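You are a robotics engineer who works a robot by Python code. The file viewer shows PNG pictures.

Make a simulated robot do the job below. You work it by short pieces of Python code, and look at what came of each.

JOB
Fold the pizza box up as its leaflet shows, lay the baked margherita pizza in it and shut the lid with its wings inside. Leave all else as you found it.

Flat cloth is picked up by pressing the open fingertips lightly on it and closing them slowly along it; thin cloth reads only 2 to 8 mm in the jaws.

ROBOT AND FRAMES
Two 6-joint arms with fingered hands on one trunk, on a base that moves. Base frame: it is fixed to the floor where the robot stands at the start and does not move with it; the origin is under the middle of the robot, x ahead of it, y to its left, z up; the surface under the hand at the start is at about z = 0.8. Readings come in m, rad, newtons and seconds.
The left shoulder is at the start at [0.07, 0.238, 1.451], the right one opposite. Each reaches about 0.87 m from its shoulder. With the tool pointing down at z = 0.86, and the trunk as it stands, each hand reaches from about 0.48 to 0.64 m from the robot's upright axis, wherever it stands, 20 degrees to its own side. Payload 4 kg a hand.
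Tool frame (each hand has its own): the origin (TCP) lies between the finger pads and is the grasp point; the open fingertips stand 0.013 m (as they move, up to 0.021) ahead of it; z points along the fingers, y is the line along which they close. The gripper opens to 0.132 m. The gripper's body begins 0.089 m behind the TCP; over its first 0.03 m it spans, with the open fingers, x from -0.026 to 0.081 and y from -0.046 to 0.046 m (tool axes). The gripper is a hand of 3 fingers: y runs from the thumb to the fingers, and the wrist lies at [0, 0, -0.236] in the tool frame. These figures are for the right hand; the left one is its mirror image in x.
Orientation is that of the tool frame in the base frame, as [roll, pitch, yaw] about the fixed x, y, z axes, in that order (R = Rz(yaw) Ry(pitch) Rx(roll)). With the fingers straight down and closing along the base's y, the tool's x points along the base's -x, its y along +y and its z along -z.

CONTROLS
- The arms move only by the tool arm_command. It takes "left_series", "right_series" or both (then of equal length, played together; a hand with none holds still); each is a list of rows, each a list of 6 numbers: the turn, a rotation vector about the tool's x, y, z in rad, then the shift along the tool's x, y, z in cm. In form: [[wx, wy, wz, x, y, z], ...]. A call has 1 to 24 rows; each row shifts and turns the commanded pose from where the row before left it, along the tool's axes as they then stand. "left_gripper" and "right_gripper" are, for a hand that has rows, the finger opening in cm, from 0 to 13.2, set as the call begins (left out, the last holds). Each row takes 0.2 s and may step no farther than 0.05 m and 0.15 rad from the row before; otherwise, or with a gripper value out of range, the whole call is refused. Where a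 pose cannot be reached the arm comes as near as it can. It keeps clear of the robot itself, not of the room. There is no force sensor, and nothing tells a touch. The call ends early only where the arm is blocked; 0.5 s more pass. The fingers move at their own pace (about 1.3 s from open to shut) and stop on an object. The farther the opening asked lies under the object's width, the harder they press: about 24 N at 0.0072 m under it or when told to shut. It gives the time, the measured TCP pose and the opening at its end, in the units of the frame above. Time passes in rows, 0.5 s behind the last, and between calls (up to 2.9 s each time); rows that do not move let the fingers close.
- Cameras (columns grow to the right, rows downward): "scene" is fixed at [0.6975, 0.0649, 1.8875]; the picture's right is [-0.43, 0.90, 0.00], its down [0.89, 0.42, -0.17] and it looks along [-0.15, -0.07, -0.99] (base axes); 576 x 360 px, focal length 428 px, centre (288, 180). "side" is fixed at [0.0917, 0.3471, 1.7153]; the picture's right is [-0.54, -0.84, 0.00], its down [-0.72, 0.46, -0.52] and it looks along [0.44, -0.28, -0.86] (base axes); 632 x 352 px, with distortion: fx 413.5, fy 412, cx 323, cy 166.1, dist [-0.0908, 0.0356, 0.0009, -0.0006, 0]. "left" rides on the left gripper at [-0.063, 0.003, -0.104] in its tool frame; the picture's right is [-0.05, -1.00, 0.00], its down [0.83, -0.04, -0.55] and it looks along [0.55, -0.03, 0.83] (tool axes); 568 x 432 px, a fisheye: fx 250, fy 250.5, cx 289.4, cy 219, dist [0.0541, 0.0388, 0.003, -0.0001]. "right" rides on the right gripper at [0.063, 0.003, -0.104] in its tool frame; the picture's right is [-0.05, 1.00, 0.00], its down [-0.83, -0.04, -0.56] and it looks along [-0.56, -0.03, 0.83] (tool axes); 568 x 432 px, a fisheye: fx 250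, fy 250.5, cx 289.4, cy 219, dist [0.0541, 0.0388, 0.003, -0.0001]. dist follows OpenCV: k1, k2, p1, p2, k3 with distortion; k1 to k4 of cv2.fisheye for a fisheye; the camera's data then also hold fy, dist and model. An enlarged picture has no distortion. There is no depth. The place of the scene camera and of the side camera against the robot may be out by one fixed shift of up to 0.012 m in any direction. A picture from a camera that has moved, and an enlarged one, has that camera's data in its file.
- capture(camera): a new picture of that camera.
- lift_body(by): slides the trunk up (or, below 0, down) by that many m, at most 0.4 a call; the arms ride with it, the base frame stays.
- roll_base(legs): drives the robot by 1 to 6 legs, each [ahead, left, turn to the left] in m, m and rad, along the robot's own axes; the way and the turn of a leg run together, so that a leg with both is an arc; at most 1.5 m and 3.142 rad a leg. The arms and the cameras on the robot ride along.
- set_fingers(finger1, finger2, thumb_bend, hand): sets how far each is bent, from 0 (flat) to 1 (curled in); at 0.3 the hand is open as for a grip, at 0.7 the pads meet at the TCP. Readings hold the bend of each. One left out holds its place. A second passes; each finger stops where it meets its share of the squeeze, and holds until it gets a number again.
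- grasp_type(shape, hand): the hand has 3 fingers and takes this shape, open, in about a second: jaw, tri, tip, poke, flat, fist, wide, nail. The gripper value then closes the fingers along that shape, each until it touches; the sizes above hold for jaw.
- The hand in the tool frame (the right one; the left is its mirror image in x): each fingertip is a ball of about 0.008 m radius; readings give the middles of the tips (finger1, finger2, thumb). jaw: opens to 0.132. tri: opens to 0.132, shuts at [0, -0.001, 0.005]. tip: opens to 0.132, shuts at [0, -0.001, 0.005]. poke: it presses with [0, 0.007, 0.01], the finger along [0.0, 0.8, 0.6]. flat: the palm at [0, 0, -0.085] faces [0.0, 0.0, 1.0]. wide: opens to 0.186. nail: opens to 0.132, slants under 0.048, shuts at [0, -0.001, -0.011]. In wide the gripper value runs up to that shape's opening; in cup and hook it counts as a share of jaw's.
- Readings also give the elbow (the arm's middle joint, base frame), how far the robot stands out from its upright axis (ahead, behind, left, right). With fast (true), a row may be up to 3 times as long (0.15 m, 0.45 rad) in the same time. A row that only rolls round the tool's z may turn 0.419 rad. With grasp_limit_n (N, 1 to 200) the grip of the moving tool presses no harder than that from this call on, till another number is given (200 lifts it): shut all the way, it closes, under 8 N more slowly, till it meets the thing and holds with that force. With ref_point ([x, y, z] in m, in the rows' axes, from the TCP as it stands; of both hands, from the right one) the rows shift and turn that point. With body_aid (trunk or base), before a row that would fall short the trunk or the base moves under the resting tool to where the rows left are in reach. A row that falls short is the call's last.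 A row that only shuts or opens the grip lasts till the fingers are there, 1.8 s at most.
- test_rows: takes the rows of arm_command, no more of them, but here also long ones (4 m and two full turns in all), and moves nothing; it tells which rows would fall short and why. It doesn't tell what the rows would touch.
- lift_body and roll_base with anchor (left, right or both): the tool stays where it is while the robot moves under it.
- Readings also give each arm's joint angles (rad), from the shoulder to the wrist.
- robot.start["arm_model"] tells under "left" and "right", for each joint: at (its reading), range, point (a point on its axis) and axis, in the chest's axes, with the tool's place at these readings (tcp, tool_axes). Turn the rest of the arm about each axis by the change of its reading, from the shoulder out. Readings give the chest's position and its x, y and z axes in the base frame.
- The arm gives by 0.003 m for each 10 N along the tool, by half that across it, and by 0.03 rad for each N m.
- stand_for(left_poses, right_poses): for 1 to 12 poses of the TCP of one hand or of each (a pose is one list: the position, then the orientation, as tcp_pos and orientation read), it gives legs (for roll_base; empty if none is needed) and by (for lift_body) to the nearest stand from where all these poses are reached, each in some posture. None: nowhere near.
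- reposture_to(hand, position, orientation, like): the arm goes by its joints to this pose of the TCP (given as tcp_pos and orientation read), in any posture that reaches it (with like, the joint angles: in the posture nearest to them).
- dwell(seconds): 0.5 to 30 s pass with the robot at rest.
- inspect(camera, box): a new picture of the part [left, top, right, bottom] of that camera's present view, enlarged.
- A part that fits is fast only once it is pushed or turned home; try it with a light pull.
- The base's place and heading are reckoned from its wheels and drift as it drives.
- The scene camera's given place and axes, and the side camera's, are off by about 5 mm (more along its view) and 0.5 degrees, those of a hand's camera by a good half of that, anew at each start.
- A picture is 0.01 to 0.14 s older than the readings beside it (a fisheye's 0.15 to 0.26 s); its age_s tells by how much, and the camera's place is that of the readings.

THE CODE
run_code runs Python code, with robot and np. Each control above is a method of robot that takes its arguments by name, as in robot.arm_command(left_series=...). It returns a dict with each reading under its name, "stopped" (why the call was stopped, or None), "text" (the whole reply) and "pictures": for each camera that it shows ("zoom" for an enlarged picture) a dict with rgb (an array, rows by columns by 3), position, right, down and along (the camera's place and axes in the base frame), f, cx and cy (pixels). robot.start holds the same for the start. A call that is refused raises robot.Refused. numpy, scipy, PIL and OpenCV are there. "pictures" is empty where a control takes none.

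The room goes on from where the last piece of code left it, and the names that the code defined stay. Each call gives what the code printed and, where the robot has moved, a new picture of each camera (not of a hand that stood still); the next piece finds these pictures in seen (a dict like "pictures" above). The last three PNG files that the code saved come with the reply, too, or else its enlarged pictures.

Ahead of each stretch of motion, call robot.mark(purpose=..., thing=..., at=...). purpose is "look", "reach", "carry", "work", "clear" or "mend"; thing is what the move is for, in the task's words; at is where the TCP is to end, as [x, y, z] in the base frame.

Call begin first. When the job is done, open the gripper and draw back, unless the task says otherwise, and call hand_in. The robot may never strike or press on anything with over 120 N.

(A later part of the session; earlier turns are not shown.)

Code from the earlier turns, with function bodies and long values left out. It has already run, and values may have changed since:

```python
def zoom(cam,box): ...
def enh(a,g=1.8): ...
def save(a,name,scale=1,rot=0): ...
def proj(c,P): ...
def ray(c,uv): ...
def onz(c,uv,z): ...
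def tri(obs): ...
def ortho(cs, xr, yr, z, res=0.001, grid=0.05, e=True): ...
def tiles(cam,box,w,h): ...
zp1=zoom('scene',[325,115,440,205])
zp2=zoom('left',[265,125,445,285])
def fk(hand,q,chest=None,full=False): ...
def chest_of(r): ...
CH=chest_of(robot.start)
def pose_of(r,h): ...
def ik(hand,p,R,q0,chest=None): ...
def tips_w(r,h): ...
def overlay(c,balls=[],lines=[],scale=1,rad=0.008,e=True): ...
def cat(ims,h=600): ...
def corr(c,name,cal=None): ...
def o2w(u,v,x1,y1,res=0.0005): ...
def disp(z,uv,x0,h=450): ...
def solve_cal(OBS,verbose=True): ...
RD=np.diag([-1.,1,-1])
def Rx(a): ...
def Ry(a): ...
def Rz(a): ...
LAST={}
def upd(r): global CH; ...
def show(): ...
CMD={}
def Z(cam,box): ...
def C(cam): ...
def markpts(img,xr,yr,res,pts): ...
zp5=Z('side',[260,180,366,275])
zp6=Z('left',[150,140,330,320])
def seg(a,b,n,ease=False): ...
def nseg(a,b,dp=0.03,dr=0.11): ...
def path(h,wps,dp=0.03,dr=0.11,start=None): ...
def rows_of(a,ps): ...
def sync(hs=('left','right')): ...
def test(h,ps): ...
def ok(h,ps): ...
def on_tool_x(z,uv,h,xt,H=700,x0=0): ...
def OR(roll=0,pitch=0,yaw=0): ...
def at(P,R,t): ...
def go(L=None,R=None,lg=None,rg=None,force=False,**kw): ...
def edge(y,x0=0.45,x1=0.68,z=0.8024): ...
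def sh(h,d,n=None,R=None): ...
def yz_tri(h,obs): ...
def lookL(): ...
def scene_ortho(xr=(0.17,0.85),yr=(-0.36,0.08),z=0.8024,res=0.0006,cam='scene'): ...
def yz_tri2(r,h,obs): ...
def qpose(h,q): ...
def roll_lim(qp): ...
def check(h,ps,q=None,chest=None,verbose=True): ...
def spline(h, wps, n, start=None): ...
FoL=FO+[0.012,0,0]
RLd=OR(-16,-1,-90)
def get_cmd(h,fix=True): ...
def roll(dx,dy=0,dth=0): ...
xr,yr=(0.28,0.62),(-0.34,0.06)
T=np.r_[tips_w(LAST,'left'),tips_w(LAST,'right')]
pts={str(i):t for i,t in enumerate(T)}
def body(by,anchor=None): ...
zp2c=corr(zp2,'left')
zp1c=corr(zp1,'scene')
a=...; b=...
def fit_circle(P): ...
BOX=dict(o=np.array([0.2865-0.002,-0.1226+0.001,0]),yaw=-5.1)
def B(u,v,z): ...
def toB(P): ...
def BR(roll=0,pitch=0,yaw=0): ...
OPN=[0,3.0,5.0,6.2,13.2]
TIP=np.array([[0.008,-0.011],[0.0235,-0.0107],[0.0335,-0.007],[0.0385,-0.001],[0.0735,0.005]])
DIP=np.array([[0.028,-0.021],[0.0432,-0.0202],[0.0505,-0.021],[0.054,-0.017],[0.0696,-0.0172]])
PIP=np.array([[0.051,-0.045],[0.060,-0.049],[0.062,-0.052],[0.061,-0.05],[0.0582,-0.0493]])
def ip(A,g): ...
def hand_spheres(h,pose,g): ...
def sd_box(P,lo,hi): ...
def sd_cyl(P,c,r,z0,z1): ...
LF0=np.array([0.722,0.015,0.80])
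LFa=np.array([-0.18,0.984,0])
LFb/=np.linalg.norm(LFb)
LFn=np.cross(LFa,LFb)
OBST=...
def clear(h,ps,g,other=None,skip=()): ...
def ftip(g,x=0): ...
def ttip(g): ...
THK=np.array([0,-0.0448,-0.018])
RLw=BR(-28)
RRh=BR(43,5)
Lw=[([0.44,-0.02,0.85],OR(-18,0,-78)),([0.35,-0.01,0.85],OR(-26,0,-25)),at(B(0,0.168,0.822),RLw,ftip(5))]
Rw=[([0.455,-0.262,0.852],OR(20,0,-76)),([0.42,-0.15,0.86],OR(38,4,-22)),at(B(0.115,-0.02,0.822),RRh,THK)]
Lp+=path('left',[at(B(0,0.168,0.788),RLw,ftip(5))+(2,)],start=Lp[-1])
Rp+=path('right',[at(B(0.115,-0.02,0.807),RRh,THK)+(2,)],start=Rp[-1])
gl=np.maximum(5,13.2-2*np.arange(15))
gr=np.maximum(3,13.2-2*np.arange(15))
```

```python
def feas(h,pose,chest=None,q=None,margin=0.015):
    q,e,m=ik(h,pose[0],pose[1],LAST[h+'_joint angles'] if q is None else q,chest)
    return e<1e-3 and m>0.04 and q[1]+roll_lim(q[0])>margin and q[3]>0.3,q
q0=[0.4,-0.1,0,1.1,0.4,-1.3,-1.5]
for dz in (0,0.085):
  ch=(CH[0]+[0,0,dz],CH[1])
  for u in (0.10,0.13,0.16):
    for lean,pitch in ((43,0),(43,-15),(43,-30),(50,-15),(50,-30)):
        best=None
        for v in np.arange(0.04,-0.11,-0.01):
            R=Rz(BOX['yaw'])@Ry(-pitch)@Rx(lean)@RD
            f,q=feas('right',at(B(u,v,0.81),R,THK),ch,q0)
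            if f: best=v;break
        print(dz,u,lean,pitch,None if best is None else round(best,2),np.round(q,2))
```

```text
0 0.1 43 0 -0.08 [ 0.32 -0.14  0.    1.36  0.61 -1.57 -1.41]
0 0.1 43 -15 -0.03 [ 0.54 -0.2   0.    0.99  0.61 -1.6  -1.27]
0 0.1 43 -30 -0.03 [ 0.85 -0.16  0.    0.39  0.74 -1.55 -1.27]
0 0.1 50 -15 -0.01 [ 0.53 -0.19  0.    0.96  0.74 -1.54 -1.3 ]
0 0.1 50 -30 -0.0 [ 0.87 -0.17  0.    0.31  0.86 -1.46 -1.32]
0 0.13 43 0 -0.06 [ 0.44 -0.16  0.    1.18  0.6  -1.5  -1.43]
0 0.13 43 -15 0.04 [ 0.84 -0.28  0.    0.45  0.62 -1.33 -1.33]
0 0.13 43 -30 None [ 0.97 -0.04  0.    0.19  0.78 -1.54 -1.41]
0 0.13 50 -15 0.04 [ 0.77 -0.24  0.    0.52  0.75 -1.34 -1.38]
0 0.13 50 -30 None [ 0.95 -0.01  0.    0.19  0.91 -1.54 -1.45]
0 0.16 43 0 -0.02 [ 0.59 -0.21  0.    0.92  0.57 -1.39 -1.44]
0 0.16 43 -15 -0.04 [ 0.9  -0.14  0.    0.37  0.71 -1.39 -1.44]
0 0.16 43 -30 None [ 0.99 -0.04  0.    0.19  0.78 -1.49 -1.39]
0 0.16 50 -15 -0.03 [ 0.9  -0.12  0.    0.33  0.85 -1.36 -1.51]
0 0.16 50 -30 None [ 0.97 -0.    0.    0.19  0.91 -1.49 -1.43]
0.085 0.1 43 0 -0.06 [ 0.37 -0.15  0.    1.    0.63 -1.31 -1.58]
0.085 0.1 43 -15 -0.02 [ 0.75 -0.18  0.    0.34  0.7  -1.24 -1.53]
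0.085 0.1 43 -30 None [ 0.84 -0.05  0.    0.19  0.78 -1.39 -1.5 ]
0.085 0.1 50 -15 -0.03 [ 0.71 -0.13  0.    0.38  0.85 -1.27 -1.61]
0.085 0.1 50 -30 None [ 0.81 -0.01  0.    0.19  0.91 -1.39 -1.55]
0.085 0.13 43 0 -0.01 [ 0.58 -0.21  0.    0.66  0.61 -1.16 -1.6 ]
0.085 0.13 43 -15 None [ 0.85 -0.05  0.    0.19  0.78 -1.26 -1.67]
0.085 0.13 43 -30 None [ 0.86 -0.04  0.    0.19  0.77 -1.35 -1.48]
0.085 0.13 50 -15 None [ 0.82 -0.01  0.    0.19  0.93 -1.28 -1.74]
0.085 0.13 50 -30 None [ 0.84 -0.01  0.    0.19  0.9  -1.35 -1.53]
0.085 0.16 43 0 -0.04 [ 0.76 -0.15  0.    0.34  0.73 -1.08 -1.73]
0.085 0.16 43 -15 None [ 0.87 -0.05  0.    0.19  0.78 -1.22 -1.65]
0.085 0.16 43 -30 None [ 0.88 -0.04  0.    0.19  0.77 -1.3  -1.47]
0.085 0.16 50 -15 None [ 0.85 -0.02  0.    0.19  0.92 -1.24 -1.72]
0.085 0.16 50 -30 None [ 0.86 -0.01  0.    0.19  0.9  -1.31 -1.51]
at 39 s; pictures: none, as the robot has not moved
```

```python
def BH(lean,pitch,yaw=0): return Rz(BOX['yaw'])@Ry(-pitch)@Rx(lean)@Rz(yaw)@RD
RRh=BH(43,-15)
Lw=[([0.44,-0.025,0.856],OR(-18,0,-78)),([0.35,-0.012,0.856],OR(-26,0,-25)),at(B(-0.002,0.169,0.822),RLw,ftip(5))]
Rw=[([0.455,-0.262,0.852],OR(20,-2,-76)),([0.425,-0.16,0.862],BH(38,-13,-22)),at(B(0.125,-0.02,0.822),RRh,THK)]
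Lp=spline('left',Lw,13);Rp=spline('right',Rw,13)
Lp+=path('left',[at(B(-0.002,0.169,0.789),RLw,ftip(5))+(2,)],start=Lp[-1]);Rp+=path('right',[at(B(0.125,-0.02,0.807),RRh,THK)+(2,)],start=Rp[-1])
_,a=check('left',Lp);_,b=check('right',Rp)
clear('left',Lp,gl,(Rp,3));clear('right',Rp,gr)
def arc(side,R,tip,u,rho,degs,hv=0.1125,hz=0.8012,d=0.0087):
    out=[]
    for a in degs:
        t=np.radians(a); r_=rho(a) if callable(rho) else rho
        out.append(at(B(u,side*(hv+r_*np.cos(t)+d*np.sin(t)),hz+r_*np.sin(t)-d*np.cos(t)),R(a) if callable(R) else R,tip))
    return out
La=arc(1,RLw,ftip(5),-0.002,0.033,range(-5,116,12)); check('left',Lp+La); clear('left',La,5,([Rp[-1]],3))
if a and b:
    robot.mark(purpose='reach',thing='left side wall of the pizza box',at=list(map(float,Lp[-1][0])))
    go(Lp,Rp,lg=5.0,rg=3.0); show()
    def boxlines(z=0.8024): return [[B(0,s*0.155,z),B(0.23,s*0.155,z)] for s in (1,-1)]+[[B(-0.05,s*0.1125,z),B(0.2335,s*0.1125,z)] for s in (1,-1)]+[[B(0,-0.155,z),B(0,0.155,z)]]
    T=np.r_[tips_w(LAST,'left'),tips_w(LAST,'right')]
    save(overlay(Z('left',[140,100,440,330]),T,boxlines(),2),'a.png'); save(overlay(Z('side',[345,170,503,258]),T,boxlines(),2),'b.png')
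```

```text
left n 15 jmargin 0.12 body 0.134 elbow 1.10 err 0.0000 jump 0.14 bad [] q [ 0.12  0.1   0.    1.64  0.6  -1.78  1.59]
right n 15 jmargin 0.20 body 0.053 elbow 0.76 err 0.0000 jump 0.13 bad [] q [ 0.67 -0.19  0.    0.76  0.63 -1.51 -1.31]
left clear: {'table': '9mm@14 f1_1', 'pizza': '16mm@11 f1_2'}
right clear: {'table': '-1mm@14 th_1'}
left n 26 jmargin 0.08 body 0.052 elbow 1.10 err 0.0000 jump 0.14 bad [] q [ 0.13 -0.11  0.    1.78  0.41 -1.92  1.64]
left clear: {'table': '11mm@0 f1_1', 'pizza': '34mm@2 f1_2'}
left [0.2957 0.0132 0.8018] gap 0.0503 nail  err(mm) [ 1.1 -1.   3.3] rot 0.003 
   q [0.119, 0.096, 0.0, 1.655, 0.595, -1.785, 1.593] 
   tips [[0.3101, 0.0458, 0.7955], [0.2866, 0.0478, 0.7946], [0.2937, -0.0117, 0.8267]] 
   tool [[-0.0115, 0.0328, -0.0102], [0.0121, 0.0331, -0.0094], [-0.0002, -0.0337, -0.0103]]
right [ 0.4158 -0.1067  0.8267] gap 0.0284 nail  err(mm) [0.1 1.5 2.9] rot 0.012 
   q [0.654, -0.201, 0.0, 0.808, 0.618, -1.529, -1.288] 
   tips [[0.4113, -0.0958, 0.8515], [0.4348, -0.0988, 0.8468], [0.4121, -0.1314, 0.8217]] 
   tool [[0.0118, 0.0229, -0.0096], [-0.0123, 0.0234, -0.0113], [0.0, -0.0219, -0.013]]
chest [-0.1473, -0.146, 1.2872] base [-0.1433, -0.1456, 0.002] t 43.7
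at 44 s; pictures: scene, right, left, side, a.png, b.png
```

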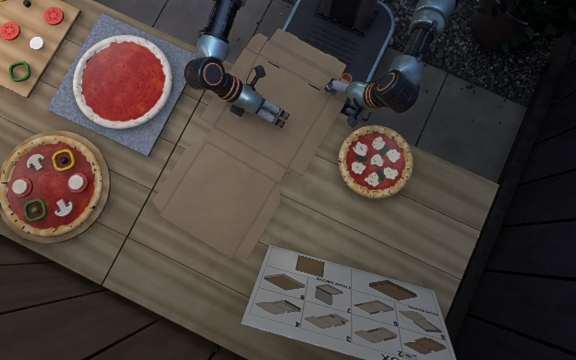

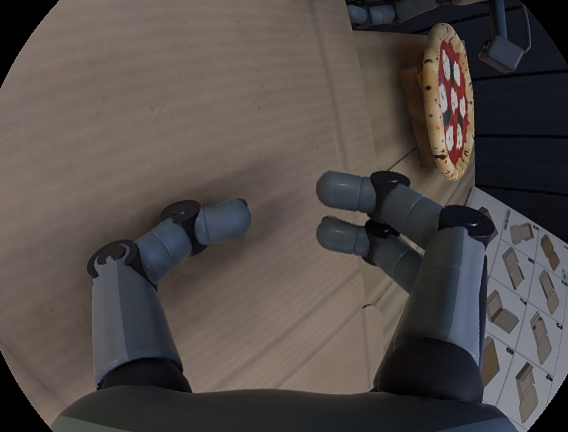

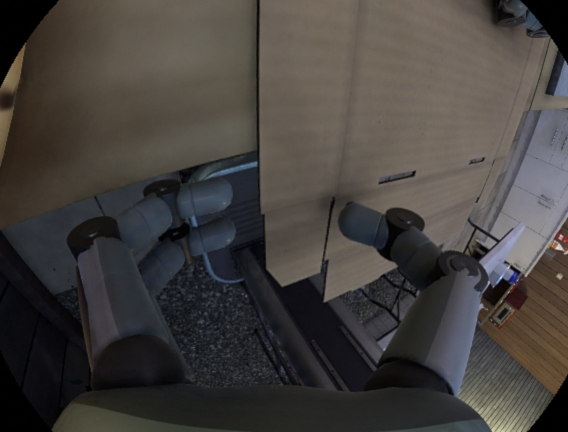

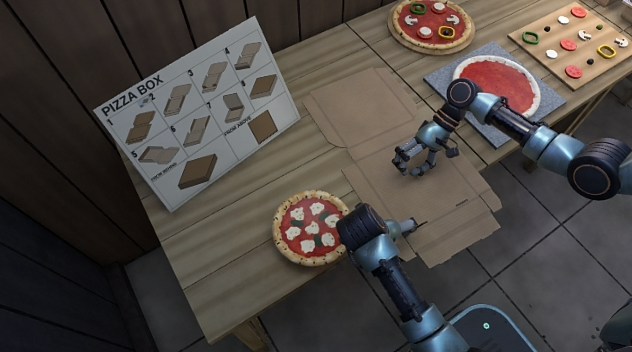

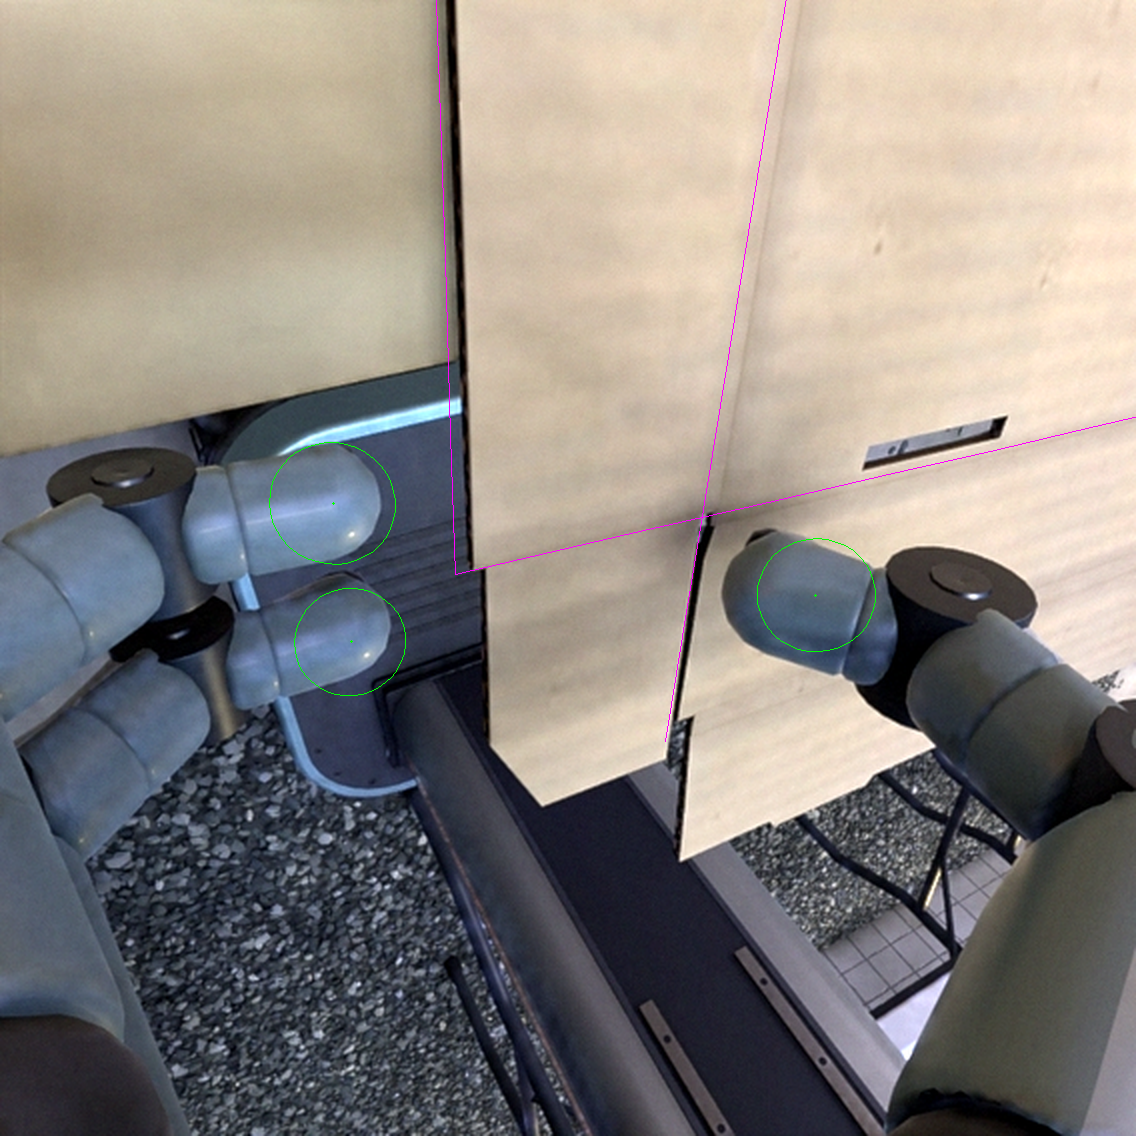

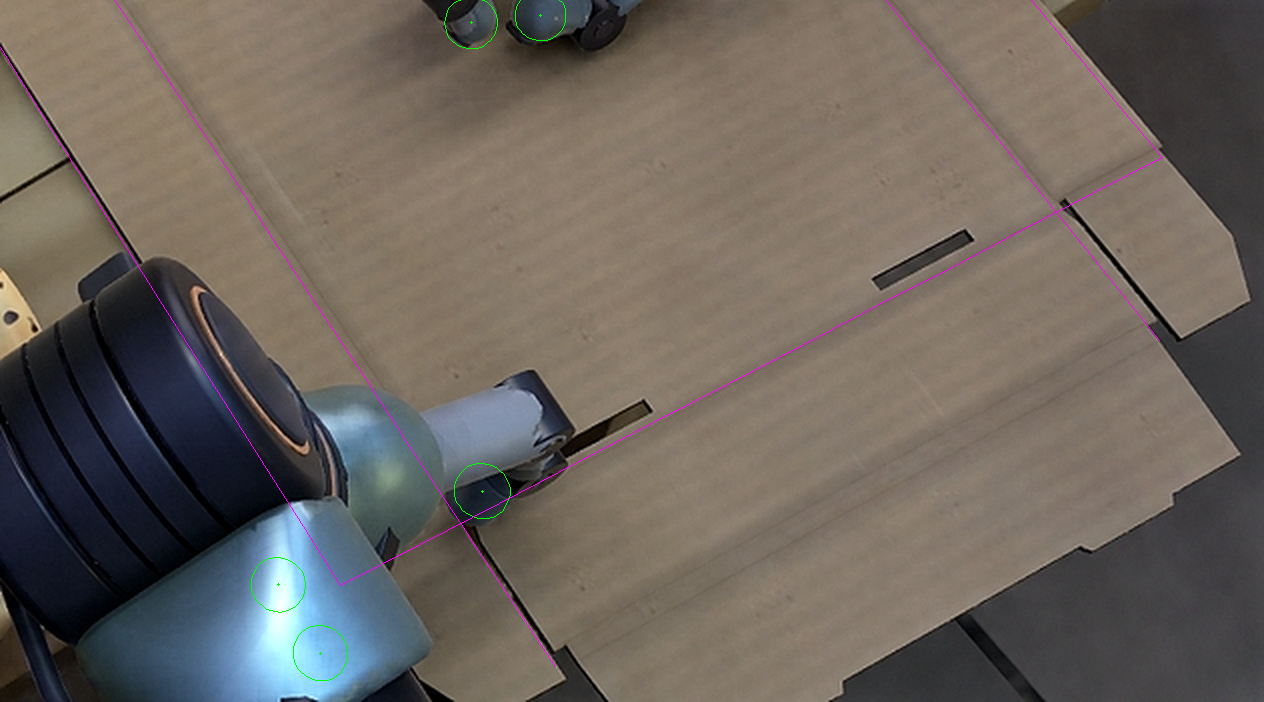

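```python
TIP[2]=[0.0335,-0.0098]; BOX['o']+=np.array([0.0005,-0.0012,0])
robot.mark(purpose='work',thing='left side wall of the pizza box',at=list(map(float,arc(1,RLw,ftip(5),-0.002,0.033,[110])[0][0])))
Lp=path('left',[at(B(-0.002,0.167,0.786),RLw,ftip(5))+(1,),at(B(-0.002,0.147,0.786),RLw,ftip(5))+(2,)])+arc(1,RLw,ftip(5),-0.002,0.033,[0,15,30,45,55])
go(Lp); show()
def look2(cam1,b1,cam2,b2,lines=None,balls=False):
    T=np.r_[tips_w(LAST,'left'),tips_w(LAST,'right')] if balls else []
    L=boxlines() if lines is None else lines
    save(overlay(Z(cam1,b1),T,L,1.6),'a.png'); save(overlay(Z(cam2,b2),T,L,1.6),'b.png')
look2('left',[140,100,440,330],'right',[290,0,470,200])
```

```text
left [ 0.2923 -0.0177  0.827 ] gap 0.0513 nail  err(mm) [ 0.   1.  -3.3] rot 0.004 
   q [0.126, 0.002, 0.0, 1.74, 0.518, -1.873, 1.637] 
   tips [[0.3076, 0.0179, 0.8165], [0.2833, 0.0191, 0.8179], [0.2903, -0.0424, 0.852]] 
   tool [[-0.0121, 0.0374, -0.0081], [0.0122, 0.0359, -0.0089], [-0.0002, -0.0337, -0.0103]]
right [ 0.4157 -0.1076  0.8327] gap 0.0288 nail  err(mm) [-0.   0.6  8.9] rot 0.022 
   q [0.656, -0.204, 0.0, 0.822, 0.604, -1.543, -1.272] 
   tips [[0.4112, -0.0964, 0.8574], [0.4347, -0.0995, 0.8527], [0.4117, -0.1328, 0.8279]] 
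   tool [[0.0118, 0.0229, -0.0096], [-0.0123, 0.0234, -0.0113], [0.0002, -0.0224, -0.0132]]
chest [-0.1473, -0.1447, 1.2878] base [-0.1433, -0.1456, 0.002] t 45.8
at 47 s; pictures: scene, right, left, side, a.png, b.png
```

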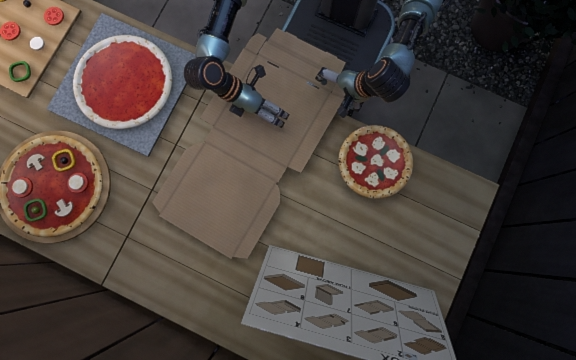

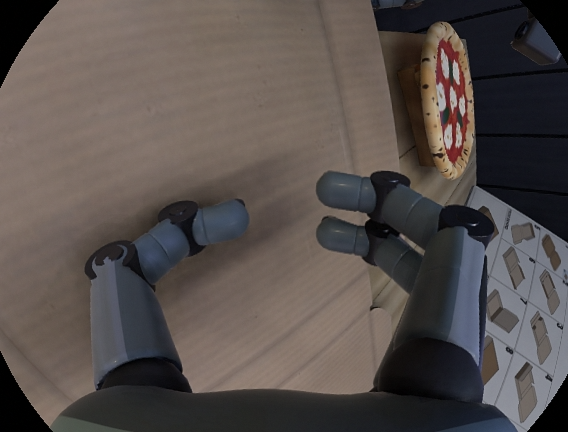

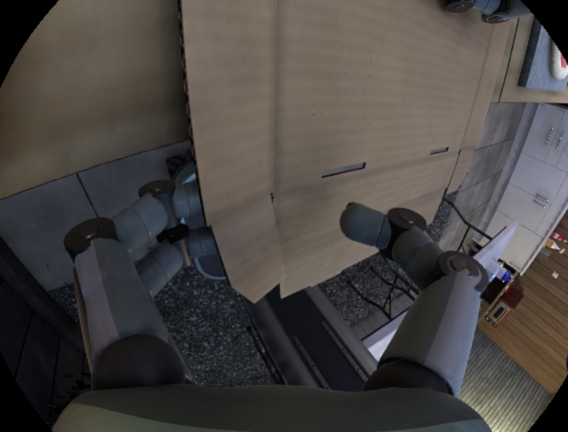

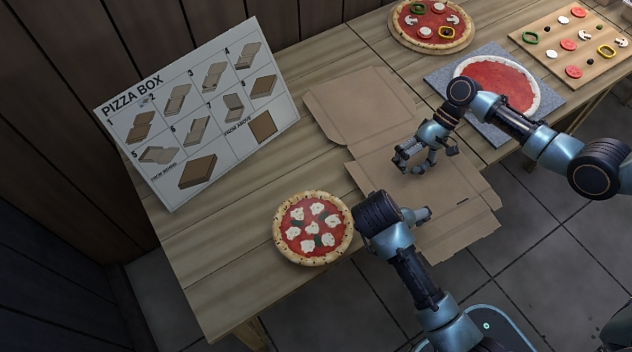

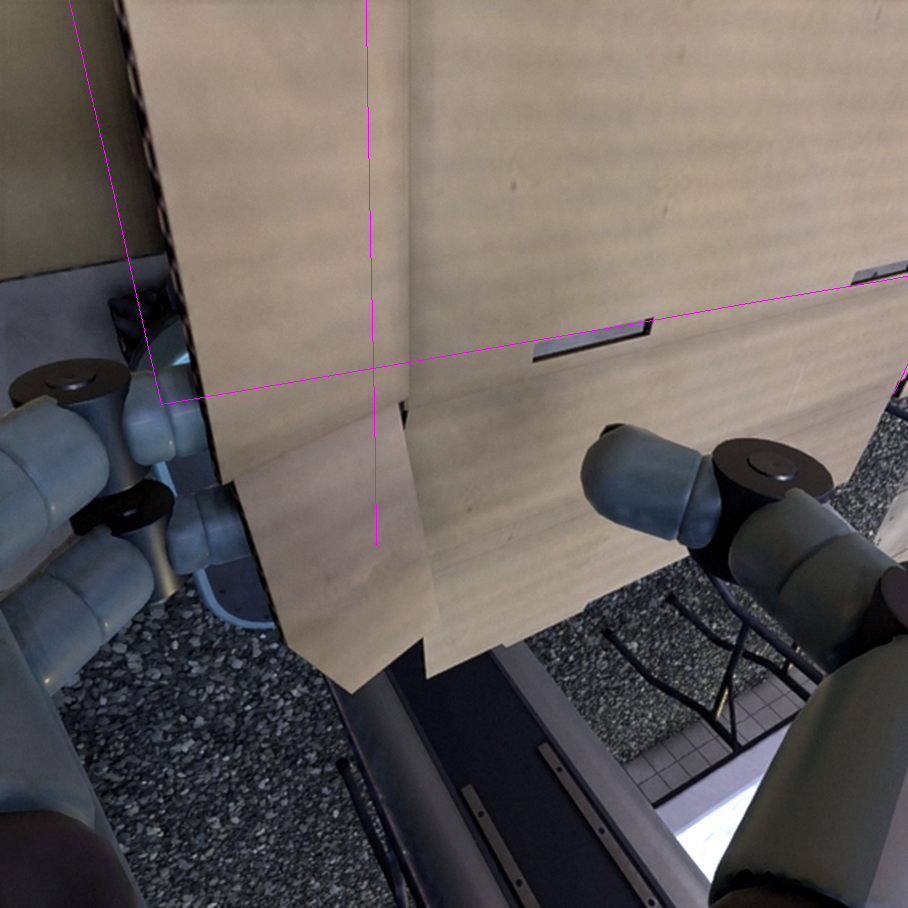

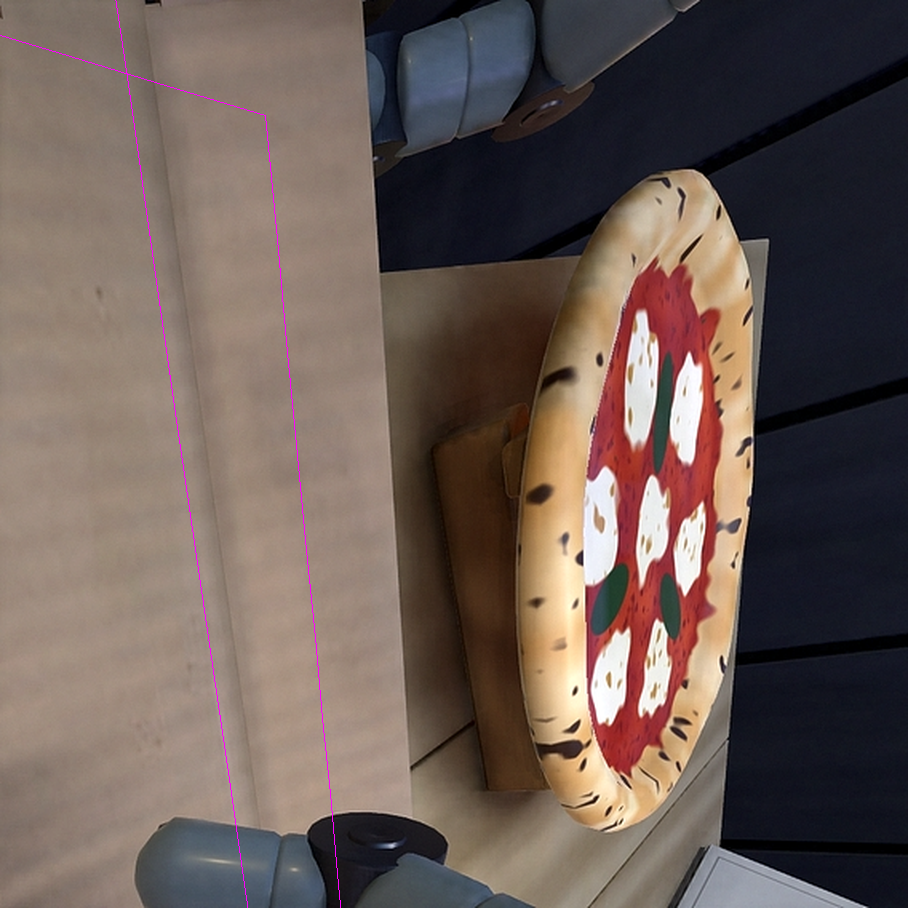

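```python
zl=Z('left',[140,100,440,330]); zs=Z('scene',[290,50,386,130]); zd_=Z('side',[335,150,493,275]); zr=Z('right',[290,0,470,200])
save(enh(zs['rgb']),'a.png',2); save(enh(zd_['rgb']),'b.png',2); save(enh(Z('scene',[245,110,341,190])['rgb']),'c.png',2)
```

```text
at 47 s; pictures: a.png, b.png, c.png
```

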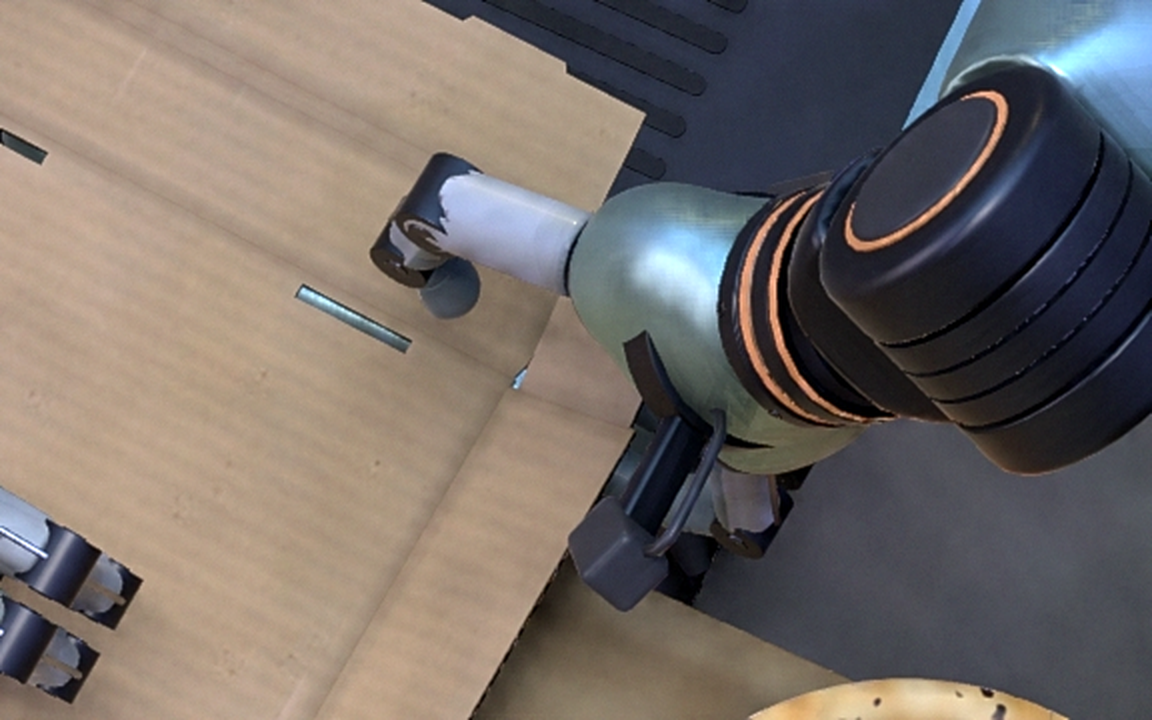

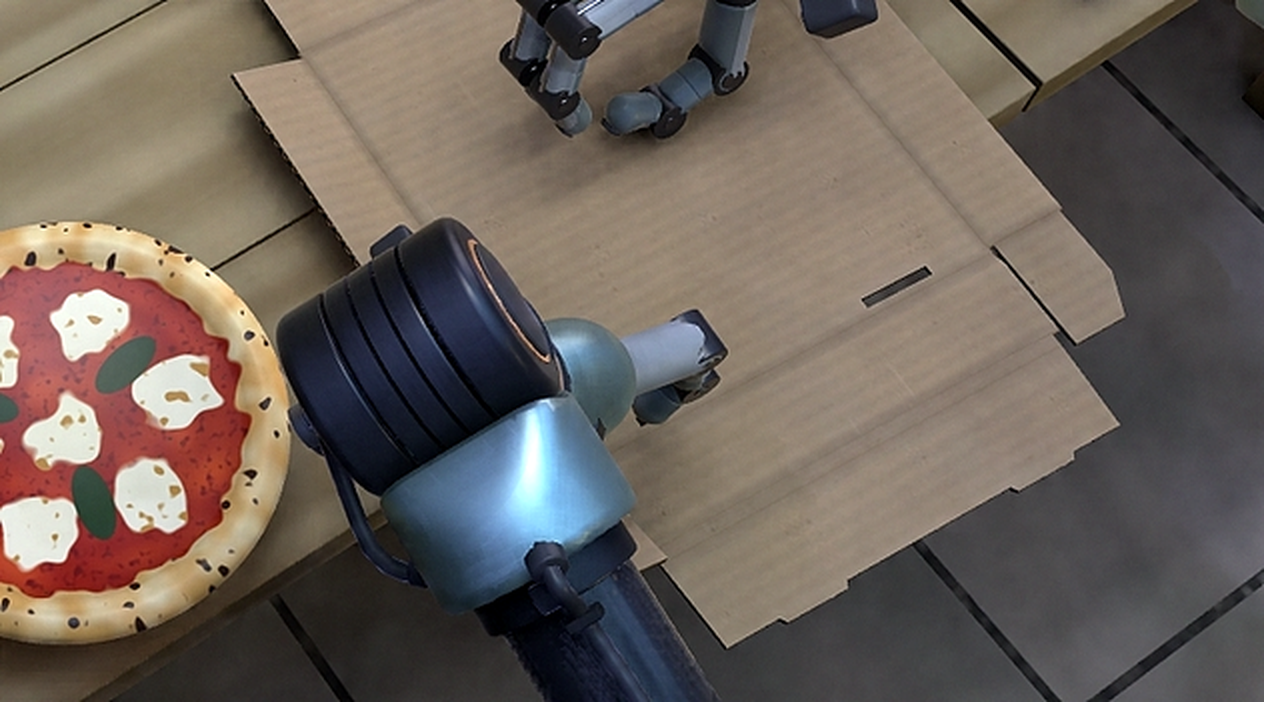

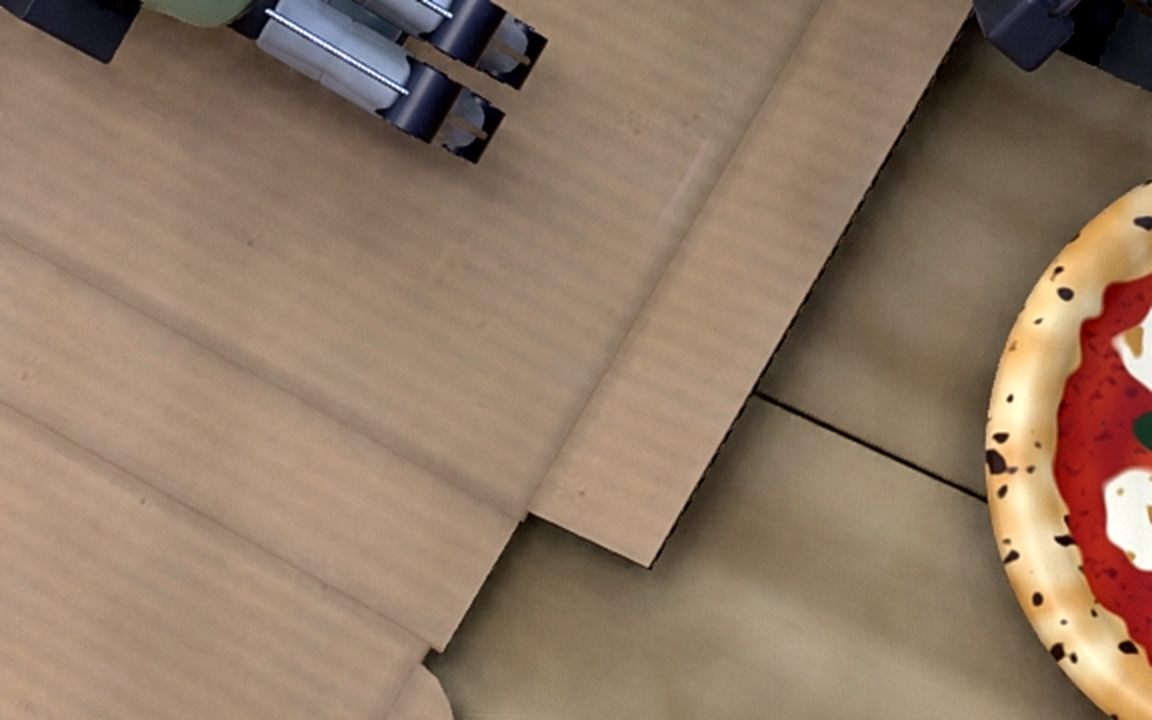

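```python
zs2=Z('scene',[245,110,341,190])
def TT(name,*obs):
    P,e=tri([(c,np.array(uv)/s) for c,uv,s in obs]); print(name,'B',np.round(toB(P),4),'res',np.round(max(e)*1000,1)); return P
TT('wall top front',(zl,(221,483),1.6),(zs,(631,429),2))
TT('hinge front',(zl,(403,401),1.6),(zs,(514,388),2))
TT('slot L in',(zl,(651,319),1.6),(zs,(296,296),2))
TT('wall top rear',(zs2,(650,566),2),(zd_,(233,75),2))
TT('hinge rear',(zs2,(528,513),2),(zd_,(301,58),2))
TT('inner L corner',(zl,(427,678),1.6),(zs,(645,113),2),(zd_,(728,647),2))
TT('slot R in',(zs,(44,157),2),(zd_,(865,302),2))
for h in ('left','right'): print(np.round([toB(t) for t in tips_w(LAST,h)],4))
```

```text
wall top front B [0.0011 0.1483 0.8335] res 2.4
hinge front B [-0.0015  0.1097  0.8128] res 1.9
slot L in B [0.0047 0.039  0.8072] res 1.7
wall top rear B [0.227  0.1508 0.8307] res 0.0
hinge rear B [0.2289 0.1124 0.8141] res 0.1
inner L corner B [-0.0933  0.1009  0.815 ] res 2.1
slot R in B [ 0.0073 -0.0476  0.8072] res 0.2
[[ 0.01    0.1421  0.8165]
 [-0.0143  0.1412  0.8179]
 [-0.0018  0.0805  0.852 ]]
[[0.1234 0.0375 0.8574]
 [0.147  0.0365 0.8527]
 [0.1271 0.0013 0.8279]]
at 47 s; pictures: 487_zoom.png
```

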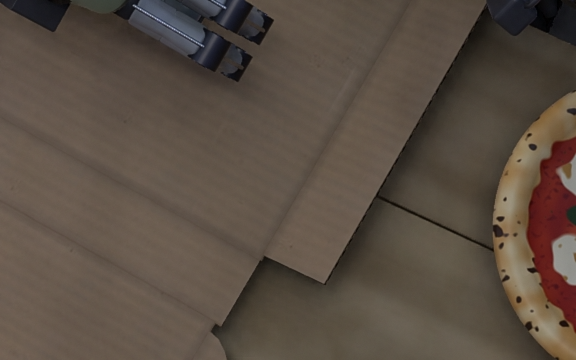

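```python
Rp=sh('right',[0,0,-0.010],2)
Lp=[CMD['left']]+arc(1,RLw,ftip(5),-0.002,0.034,[62,72,82,92],d=0.007)
check('right',Rp);check('left',Lp)
go(Lp,Rp); show()
zs2=Z('scene',[245,110,341,190]); zd_=Z('side',[335,150,493,275]); zl=Z('left',[140,100,440,330])
save(enh(zs2['rgb']),'a.png',2); save(enh(zd_['rgb']),'b.png',2); save(overlay(zl,[],boxlines(),1.6),'c.png')
```

```text
right n 2 jmargin 0.21 body 0.074 elbow 0.68 err 0.0000 jump 0.11 bad [] q [ 0.7  -0.19  0.    0.68  0.65 -1.46 -1.35]
left n 5 jmargin 0.09 body 0.082 elbow 1.73 err 0.0000 jump 0.02 bad [] q [ 0.14 -0.08  0.    1.76  0.44 -1.91  1.64]
left [ 0.2894 -0.0364  0.8438] gap 0.0495 nail  err(mm) [-1.1  2.4  1.3] rot 0.006 
   q [0.131, -0.072, 0.0, 1.778, 0.442, -1.918, 1.646] 
   tips [[0.3041, -0.0046, 0.8372], [0.2799, -0.0022, 0.8375], [0.2875, -0.0613, 0.8687]] 
   tool [[-0.012, 0.0322, -0.0096], [0.0123, 0.0324, -0.01], [-0.0002, -0.0337, -0.0103]]
right [ 0.4176 -0.1072  0.8273] gap 0.0278 nail  err(mm) [ 1.9  1.  13.5] rot 0.034 
   q [0.672, -0.204, 0.0, 0.78, 0.597, -1.518, -1.283] 
   tips [[0.4131, -0.0957, 0.8519], [0.4366, -0.0989, 0.8472], [0.4137, -0.1326, 0.8212]] 
   tool [[0.0118, 0.0229, -0.0096], [-0.0123, 0.0234, -0.0113], [-0.0004, -0.0234, -0.0122]]
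chest [-0.1493, -0.1434, 1.2881] base [-0.1433, -0.1456, 0.004] t 48.0
at 48 s; pictures: scene, right, left, side, a.png, b.png, c.png
```

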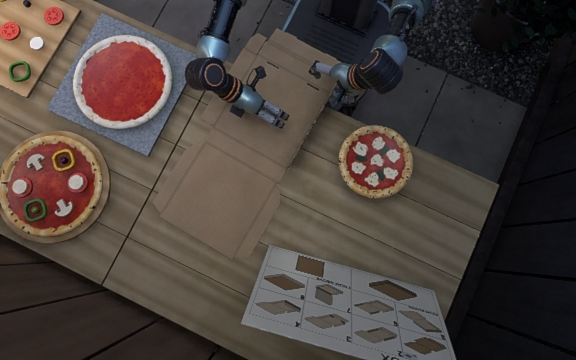

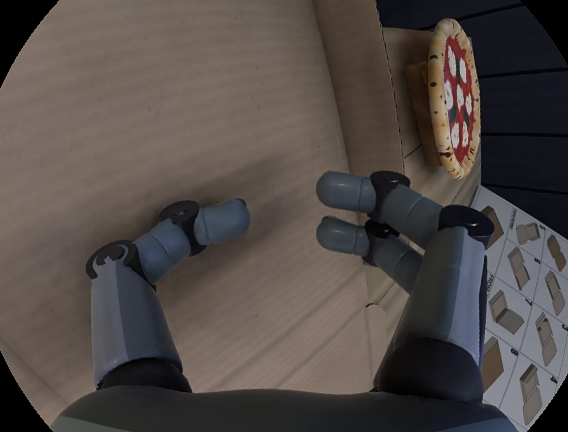

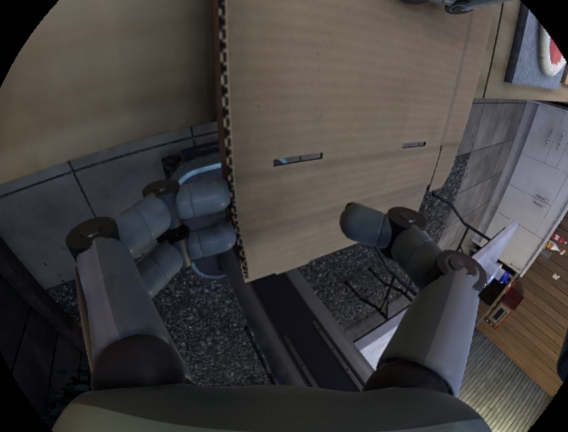

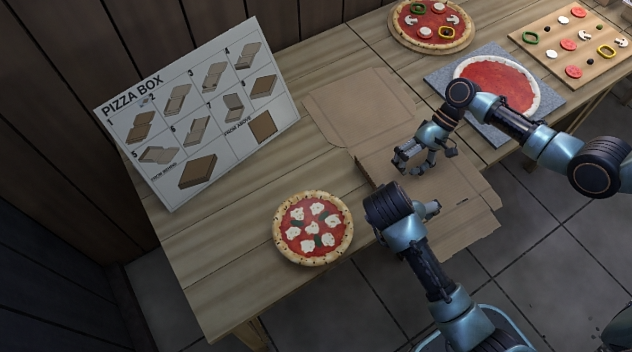

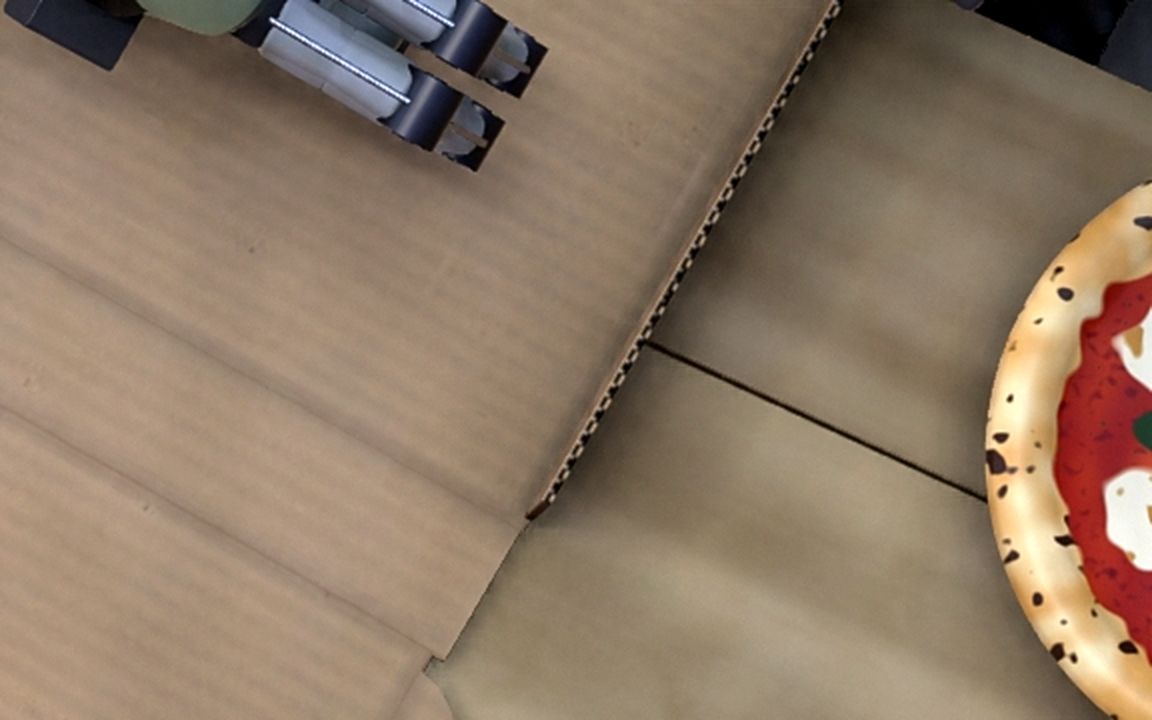

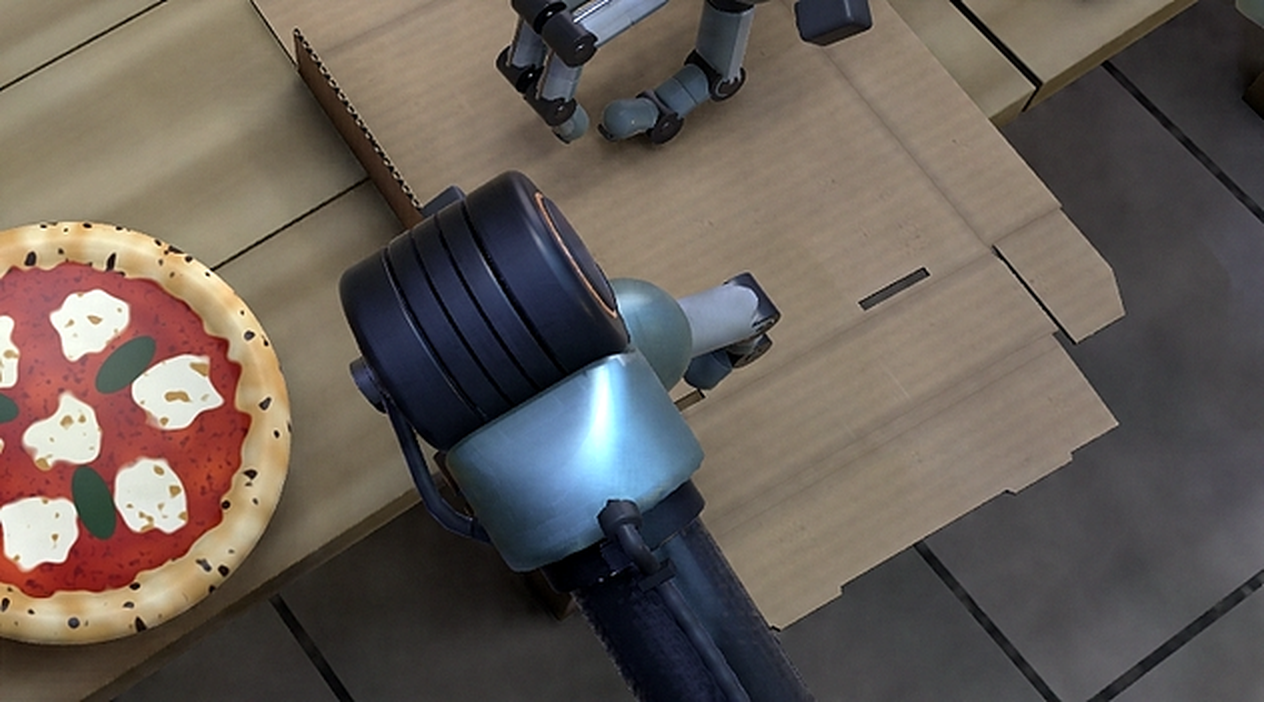

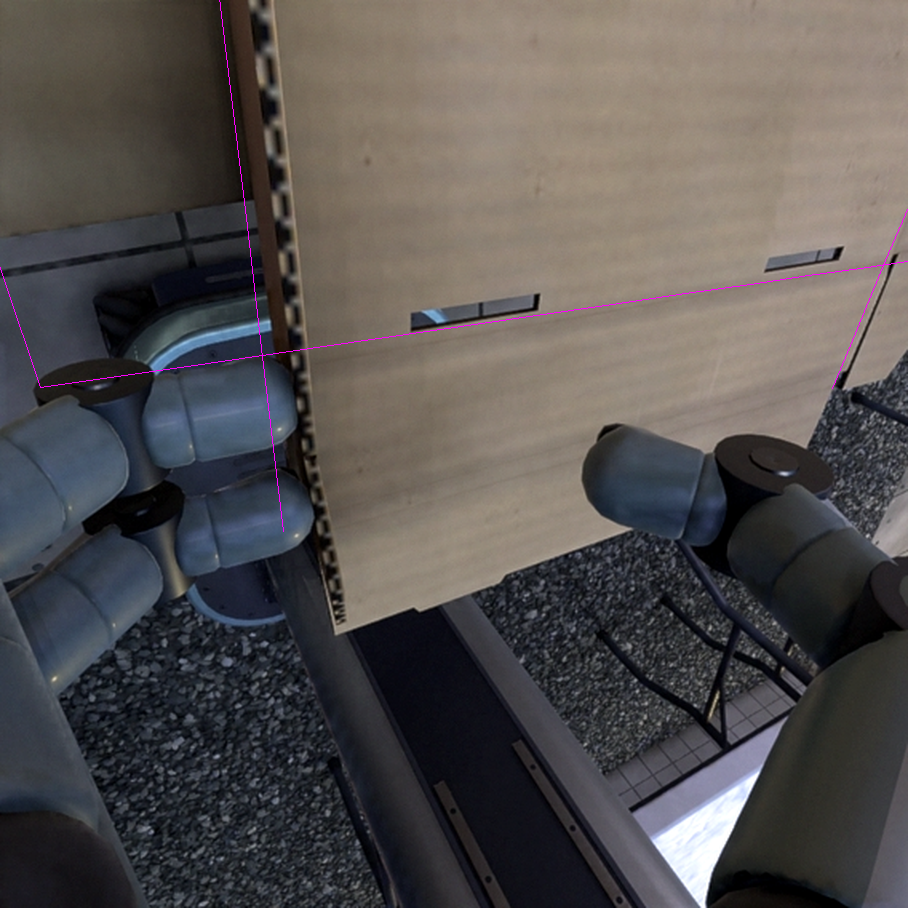

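```python
def wall_angle(side,show_=True):
    pass
Lp=arc(1,RLw,ftip(5),-0.002,0.034,[102,113],d=0.007)
go(Lp)
zA=Z('scene',[245,110,341,190]); zB=Z('side',[335,150,414,194]); tA=[toB(t) for t in tips_w(LAST,'left')]
Lp=arc(1,RLw,ftip(5),-0.002,0.034,[98,82,70],d=0.009)
go(Lp); show()
zC=Z('scene',[245,110,341,190]); zD=Z('side',[335,150,414,194])
print(np.round(tA,4))
def wl(side,a,u0=0.001,u1=0.23,L=0.0425,hv=0.1125,hz=0.8024):
    t=np.radians(a); v=side*(hv+L*np.cos(t)); z=hz+L*np.sin(t)
    return [B(u0,side*hv,hz),B(u0,v,z),B(u1,v,z),B(u1,side*hv,hz)]
Ls=[wl(1,a)[1:3] for a in (70,80,90,100,110,120)]
save(np.concatenate([overlay(zA,[],Ls,1.4),overlay(zC,[],Ls,1.4)],1),'a.png');save(np.concatenate([overlay(zB,[],Ls,1.3),overlay(zD,[],Ls,1.3)],1),'b.png')
```

```text
left [ 0.29   -0.0244  0.8397] gap 0.0469 nail  err(mm) [-1.8  0.2  2.6] rot 0.004 
   q [0.131, -0.024, 0.0, 1.77, 0.492, -1.902, 1.646] 
   tips [[0.3045, 0.0037, 0.8356], [0.2813, 0.0095, 0.8327], [0.2879, -0.0492, 0.8646]] 
   tool [[-0.012, 0.0278, -0.0101], [0.0117, 0.0324, -0.0094], [-0.0002, -0.0337, -0.0103]]
right [ 0.4175 -0.1075  0.8272] gap 0.0281 nail  err(mm) [ 1.8  0.7 13.4] rot 0.030 
   q [0.672, -0.204, 0.0, 0.778, 0.599, -1.517, -1.286] 
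   tips [[0.413, -0.0961, 0.8518], [0.4365, -0.0993, 0.8472], [0.4135, -0.1334, 0.8222]] 
   tool [[0.0118, 0.0229, -0.0096], [-0.0123, 0.0234, -0.0113], [0.0, -0.0231, -0.0134]]
chest [-0.15, -0.1464, 1.287] base [-0.1433, -0.1457, 0.002] t 50.1
[[ 0.0086  0.1071  0.8374]
 [-0.015   0.1067  0.8377]
 [-0.0028  0.0486  0.8692]]
at 51 s; pictures: scene, left, side, a.png, b.png
```

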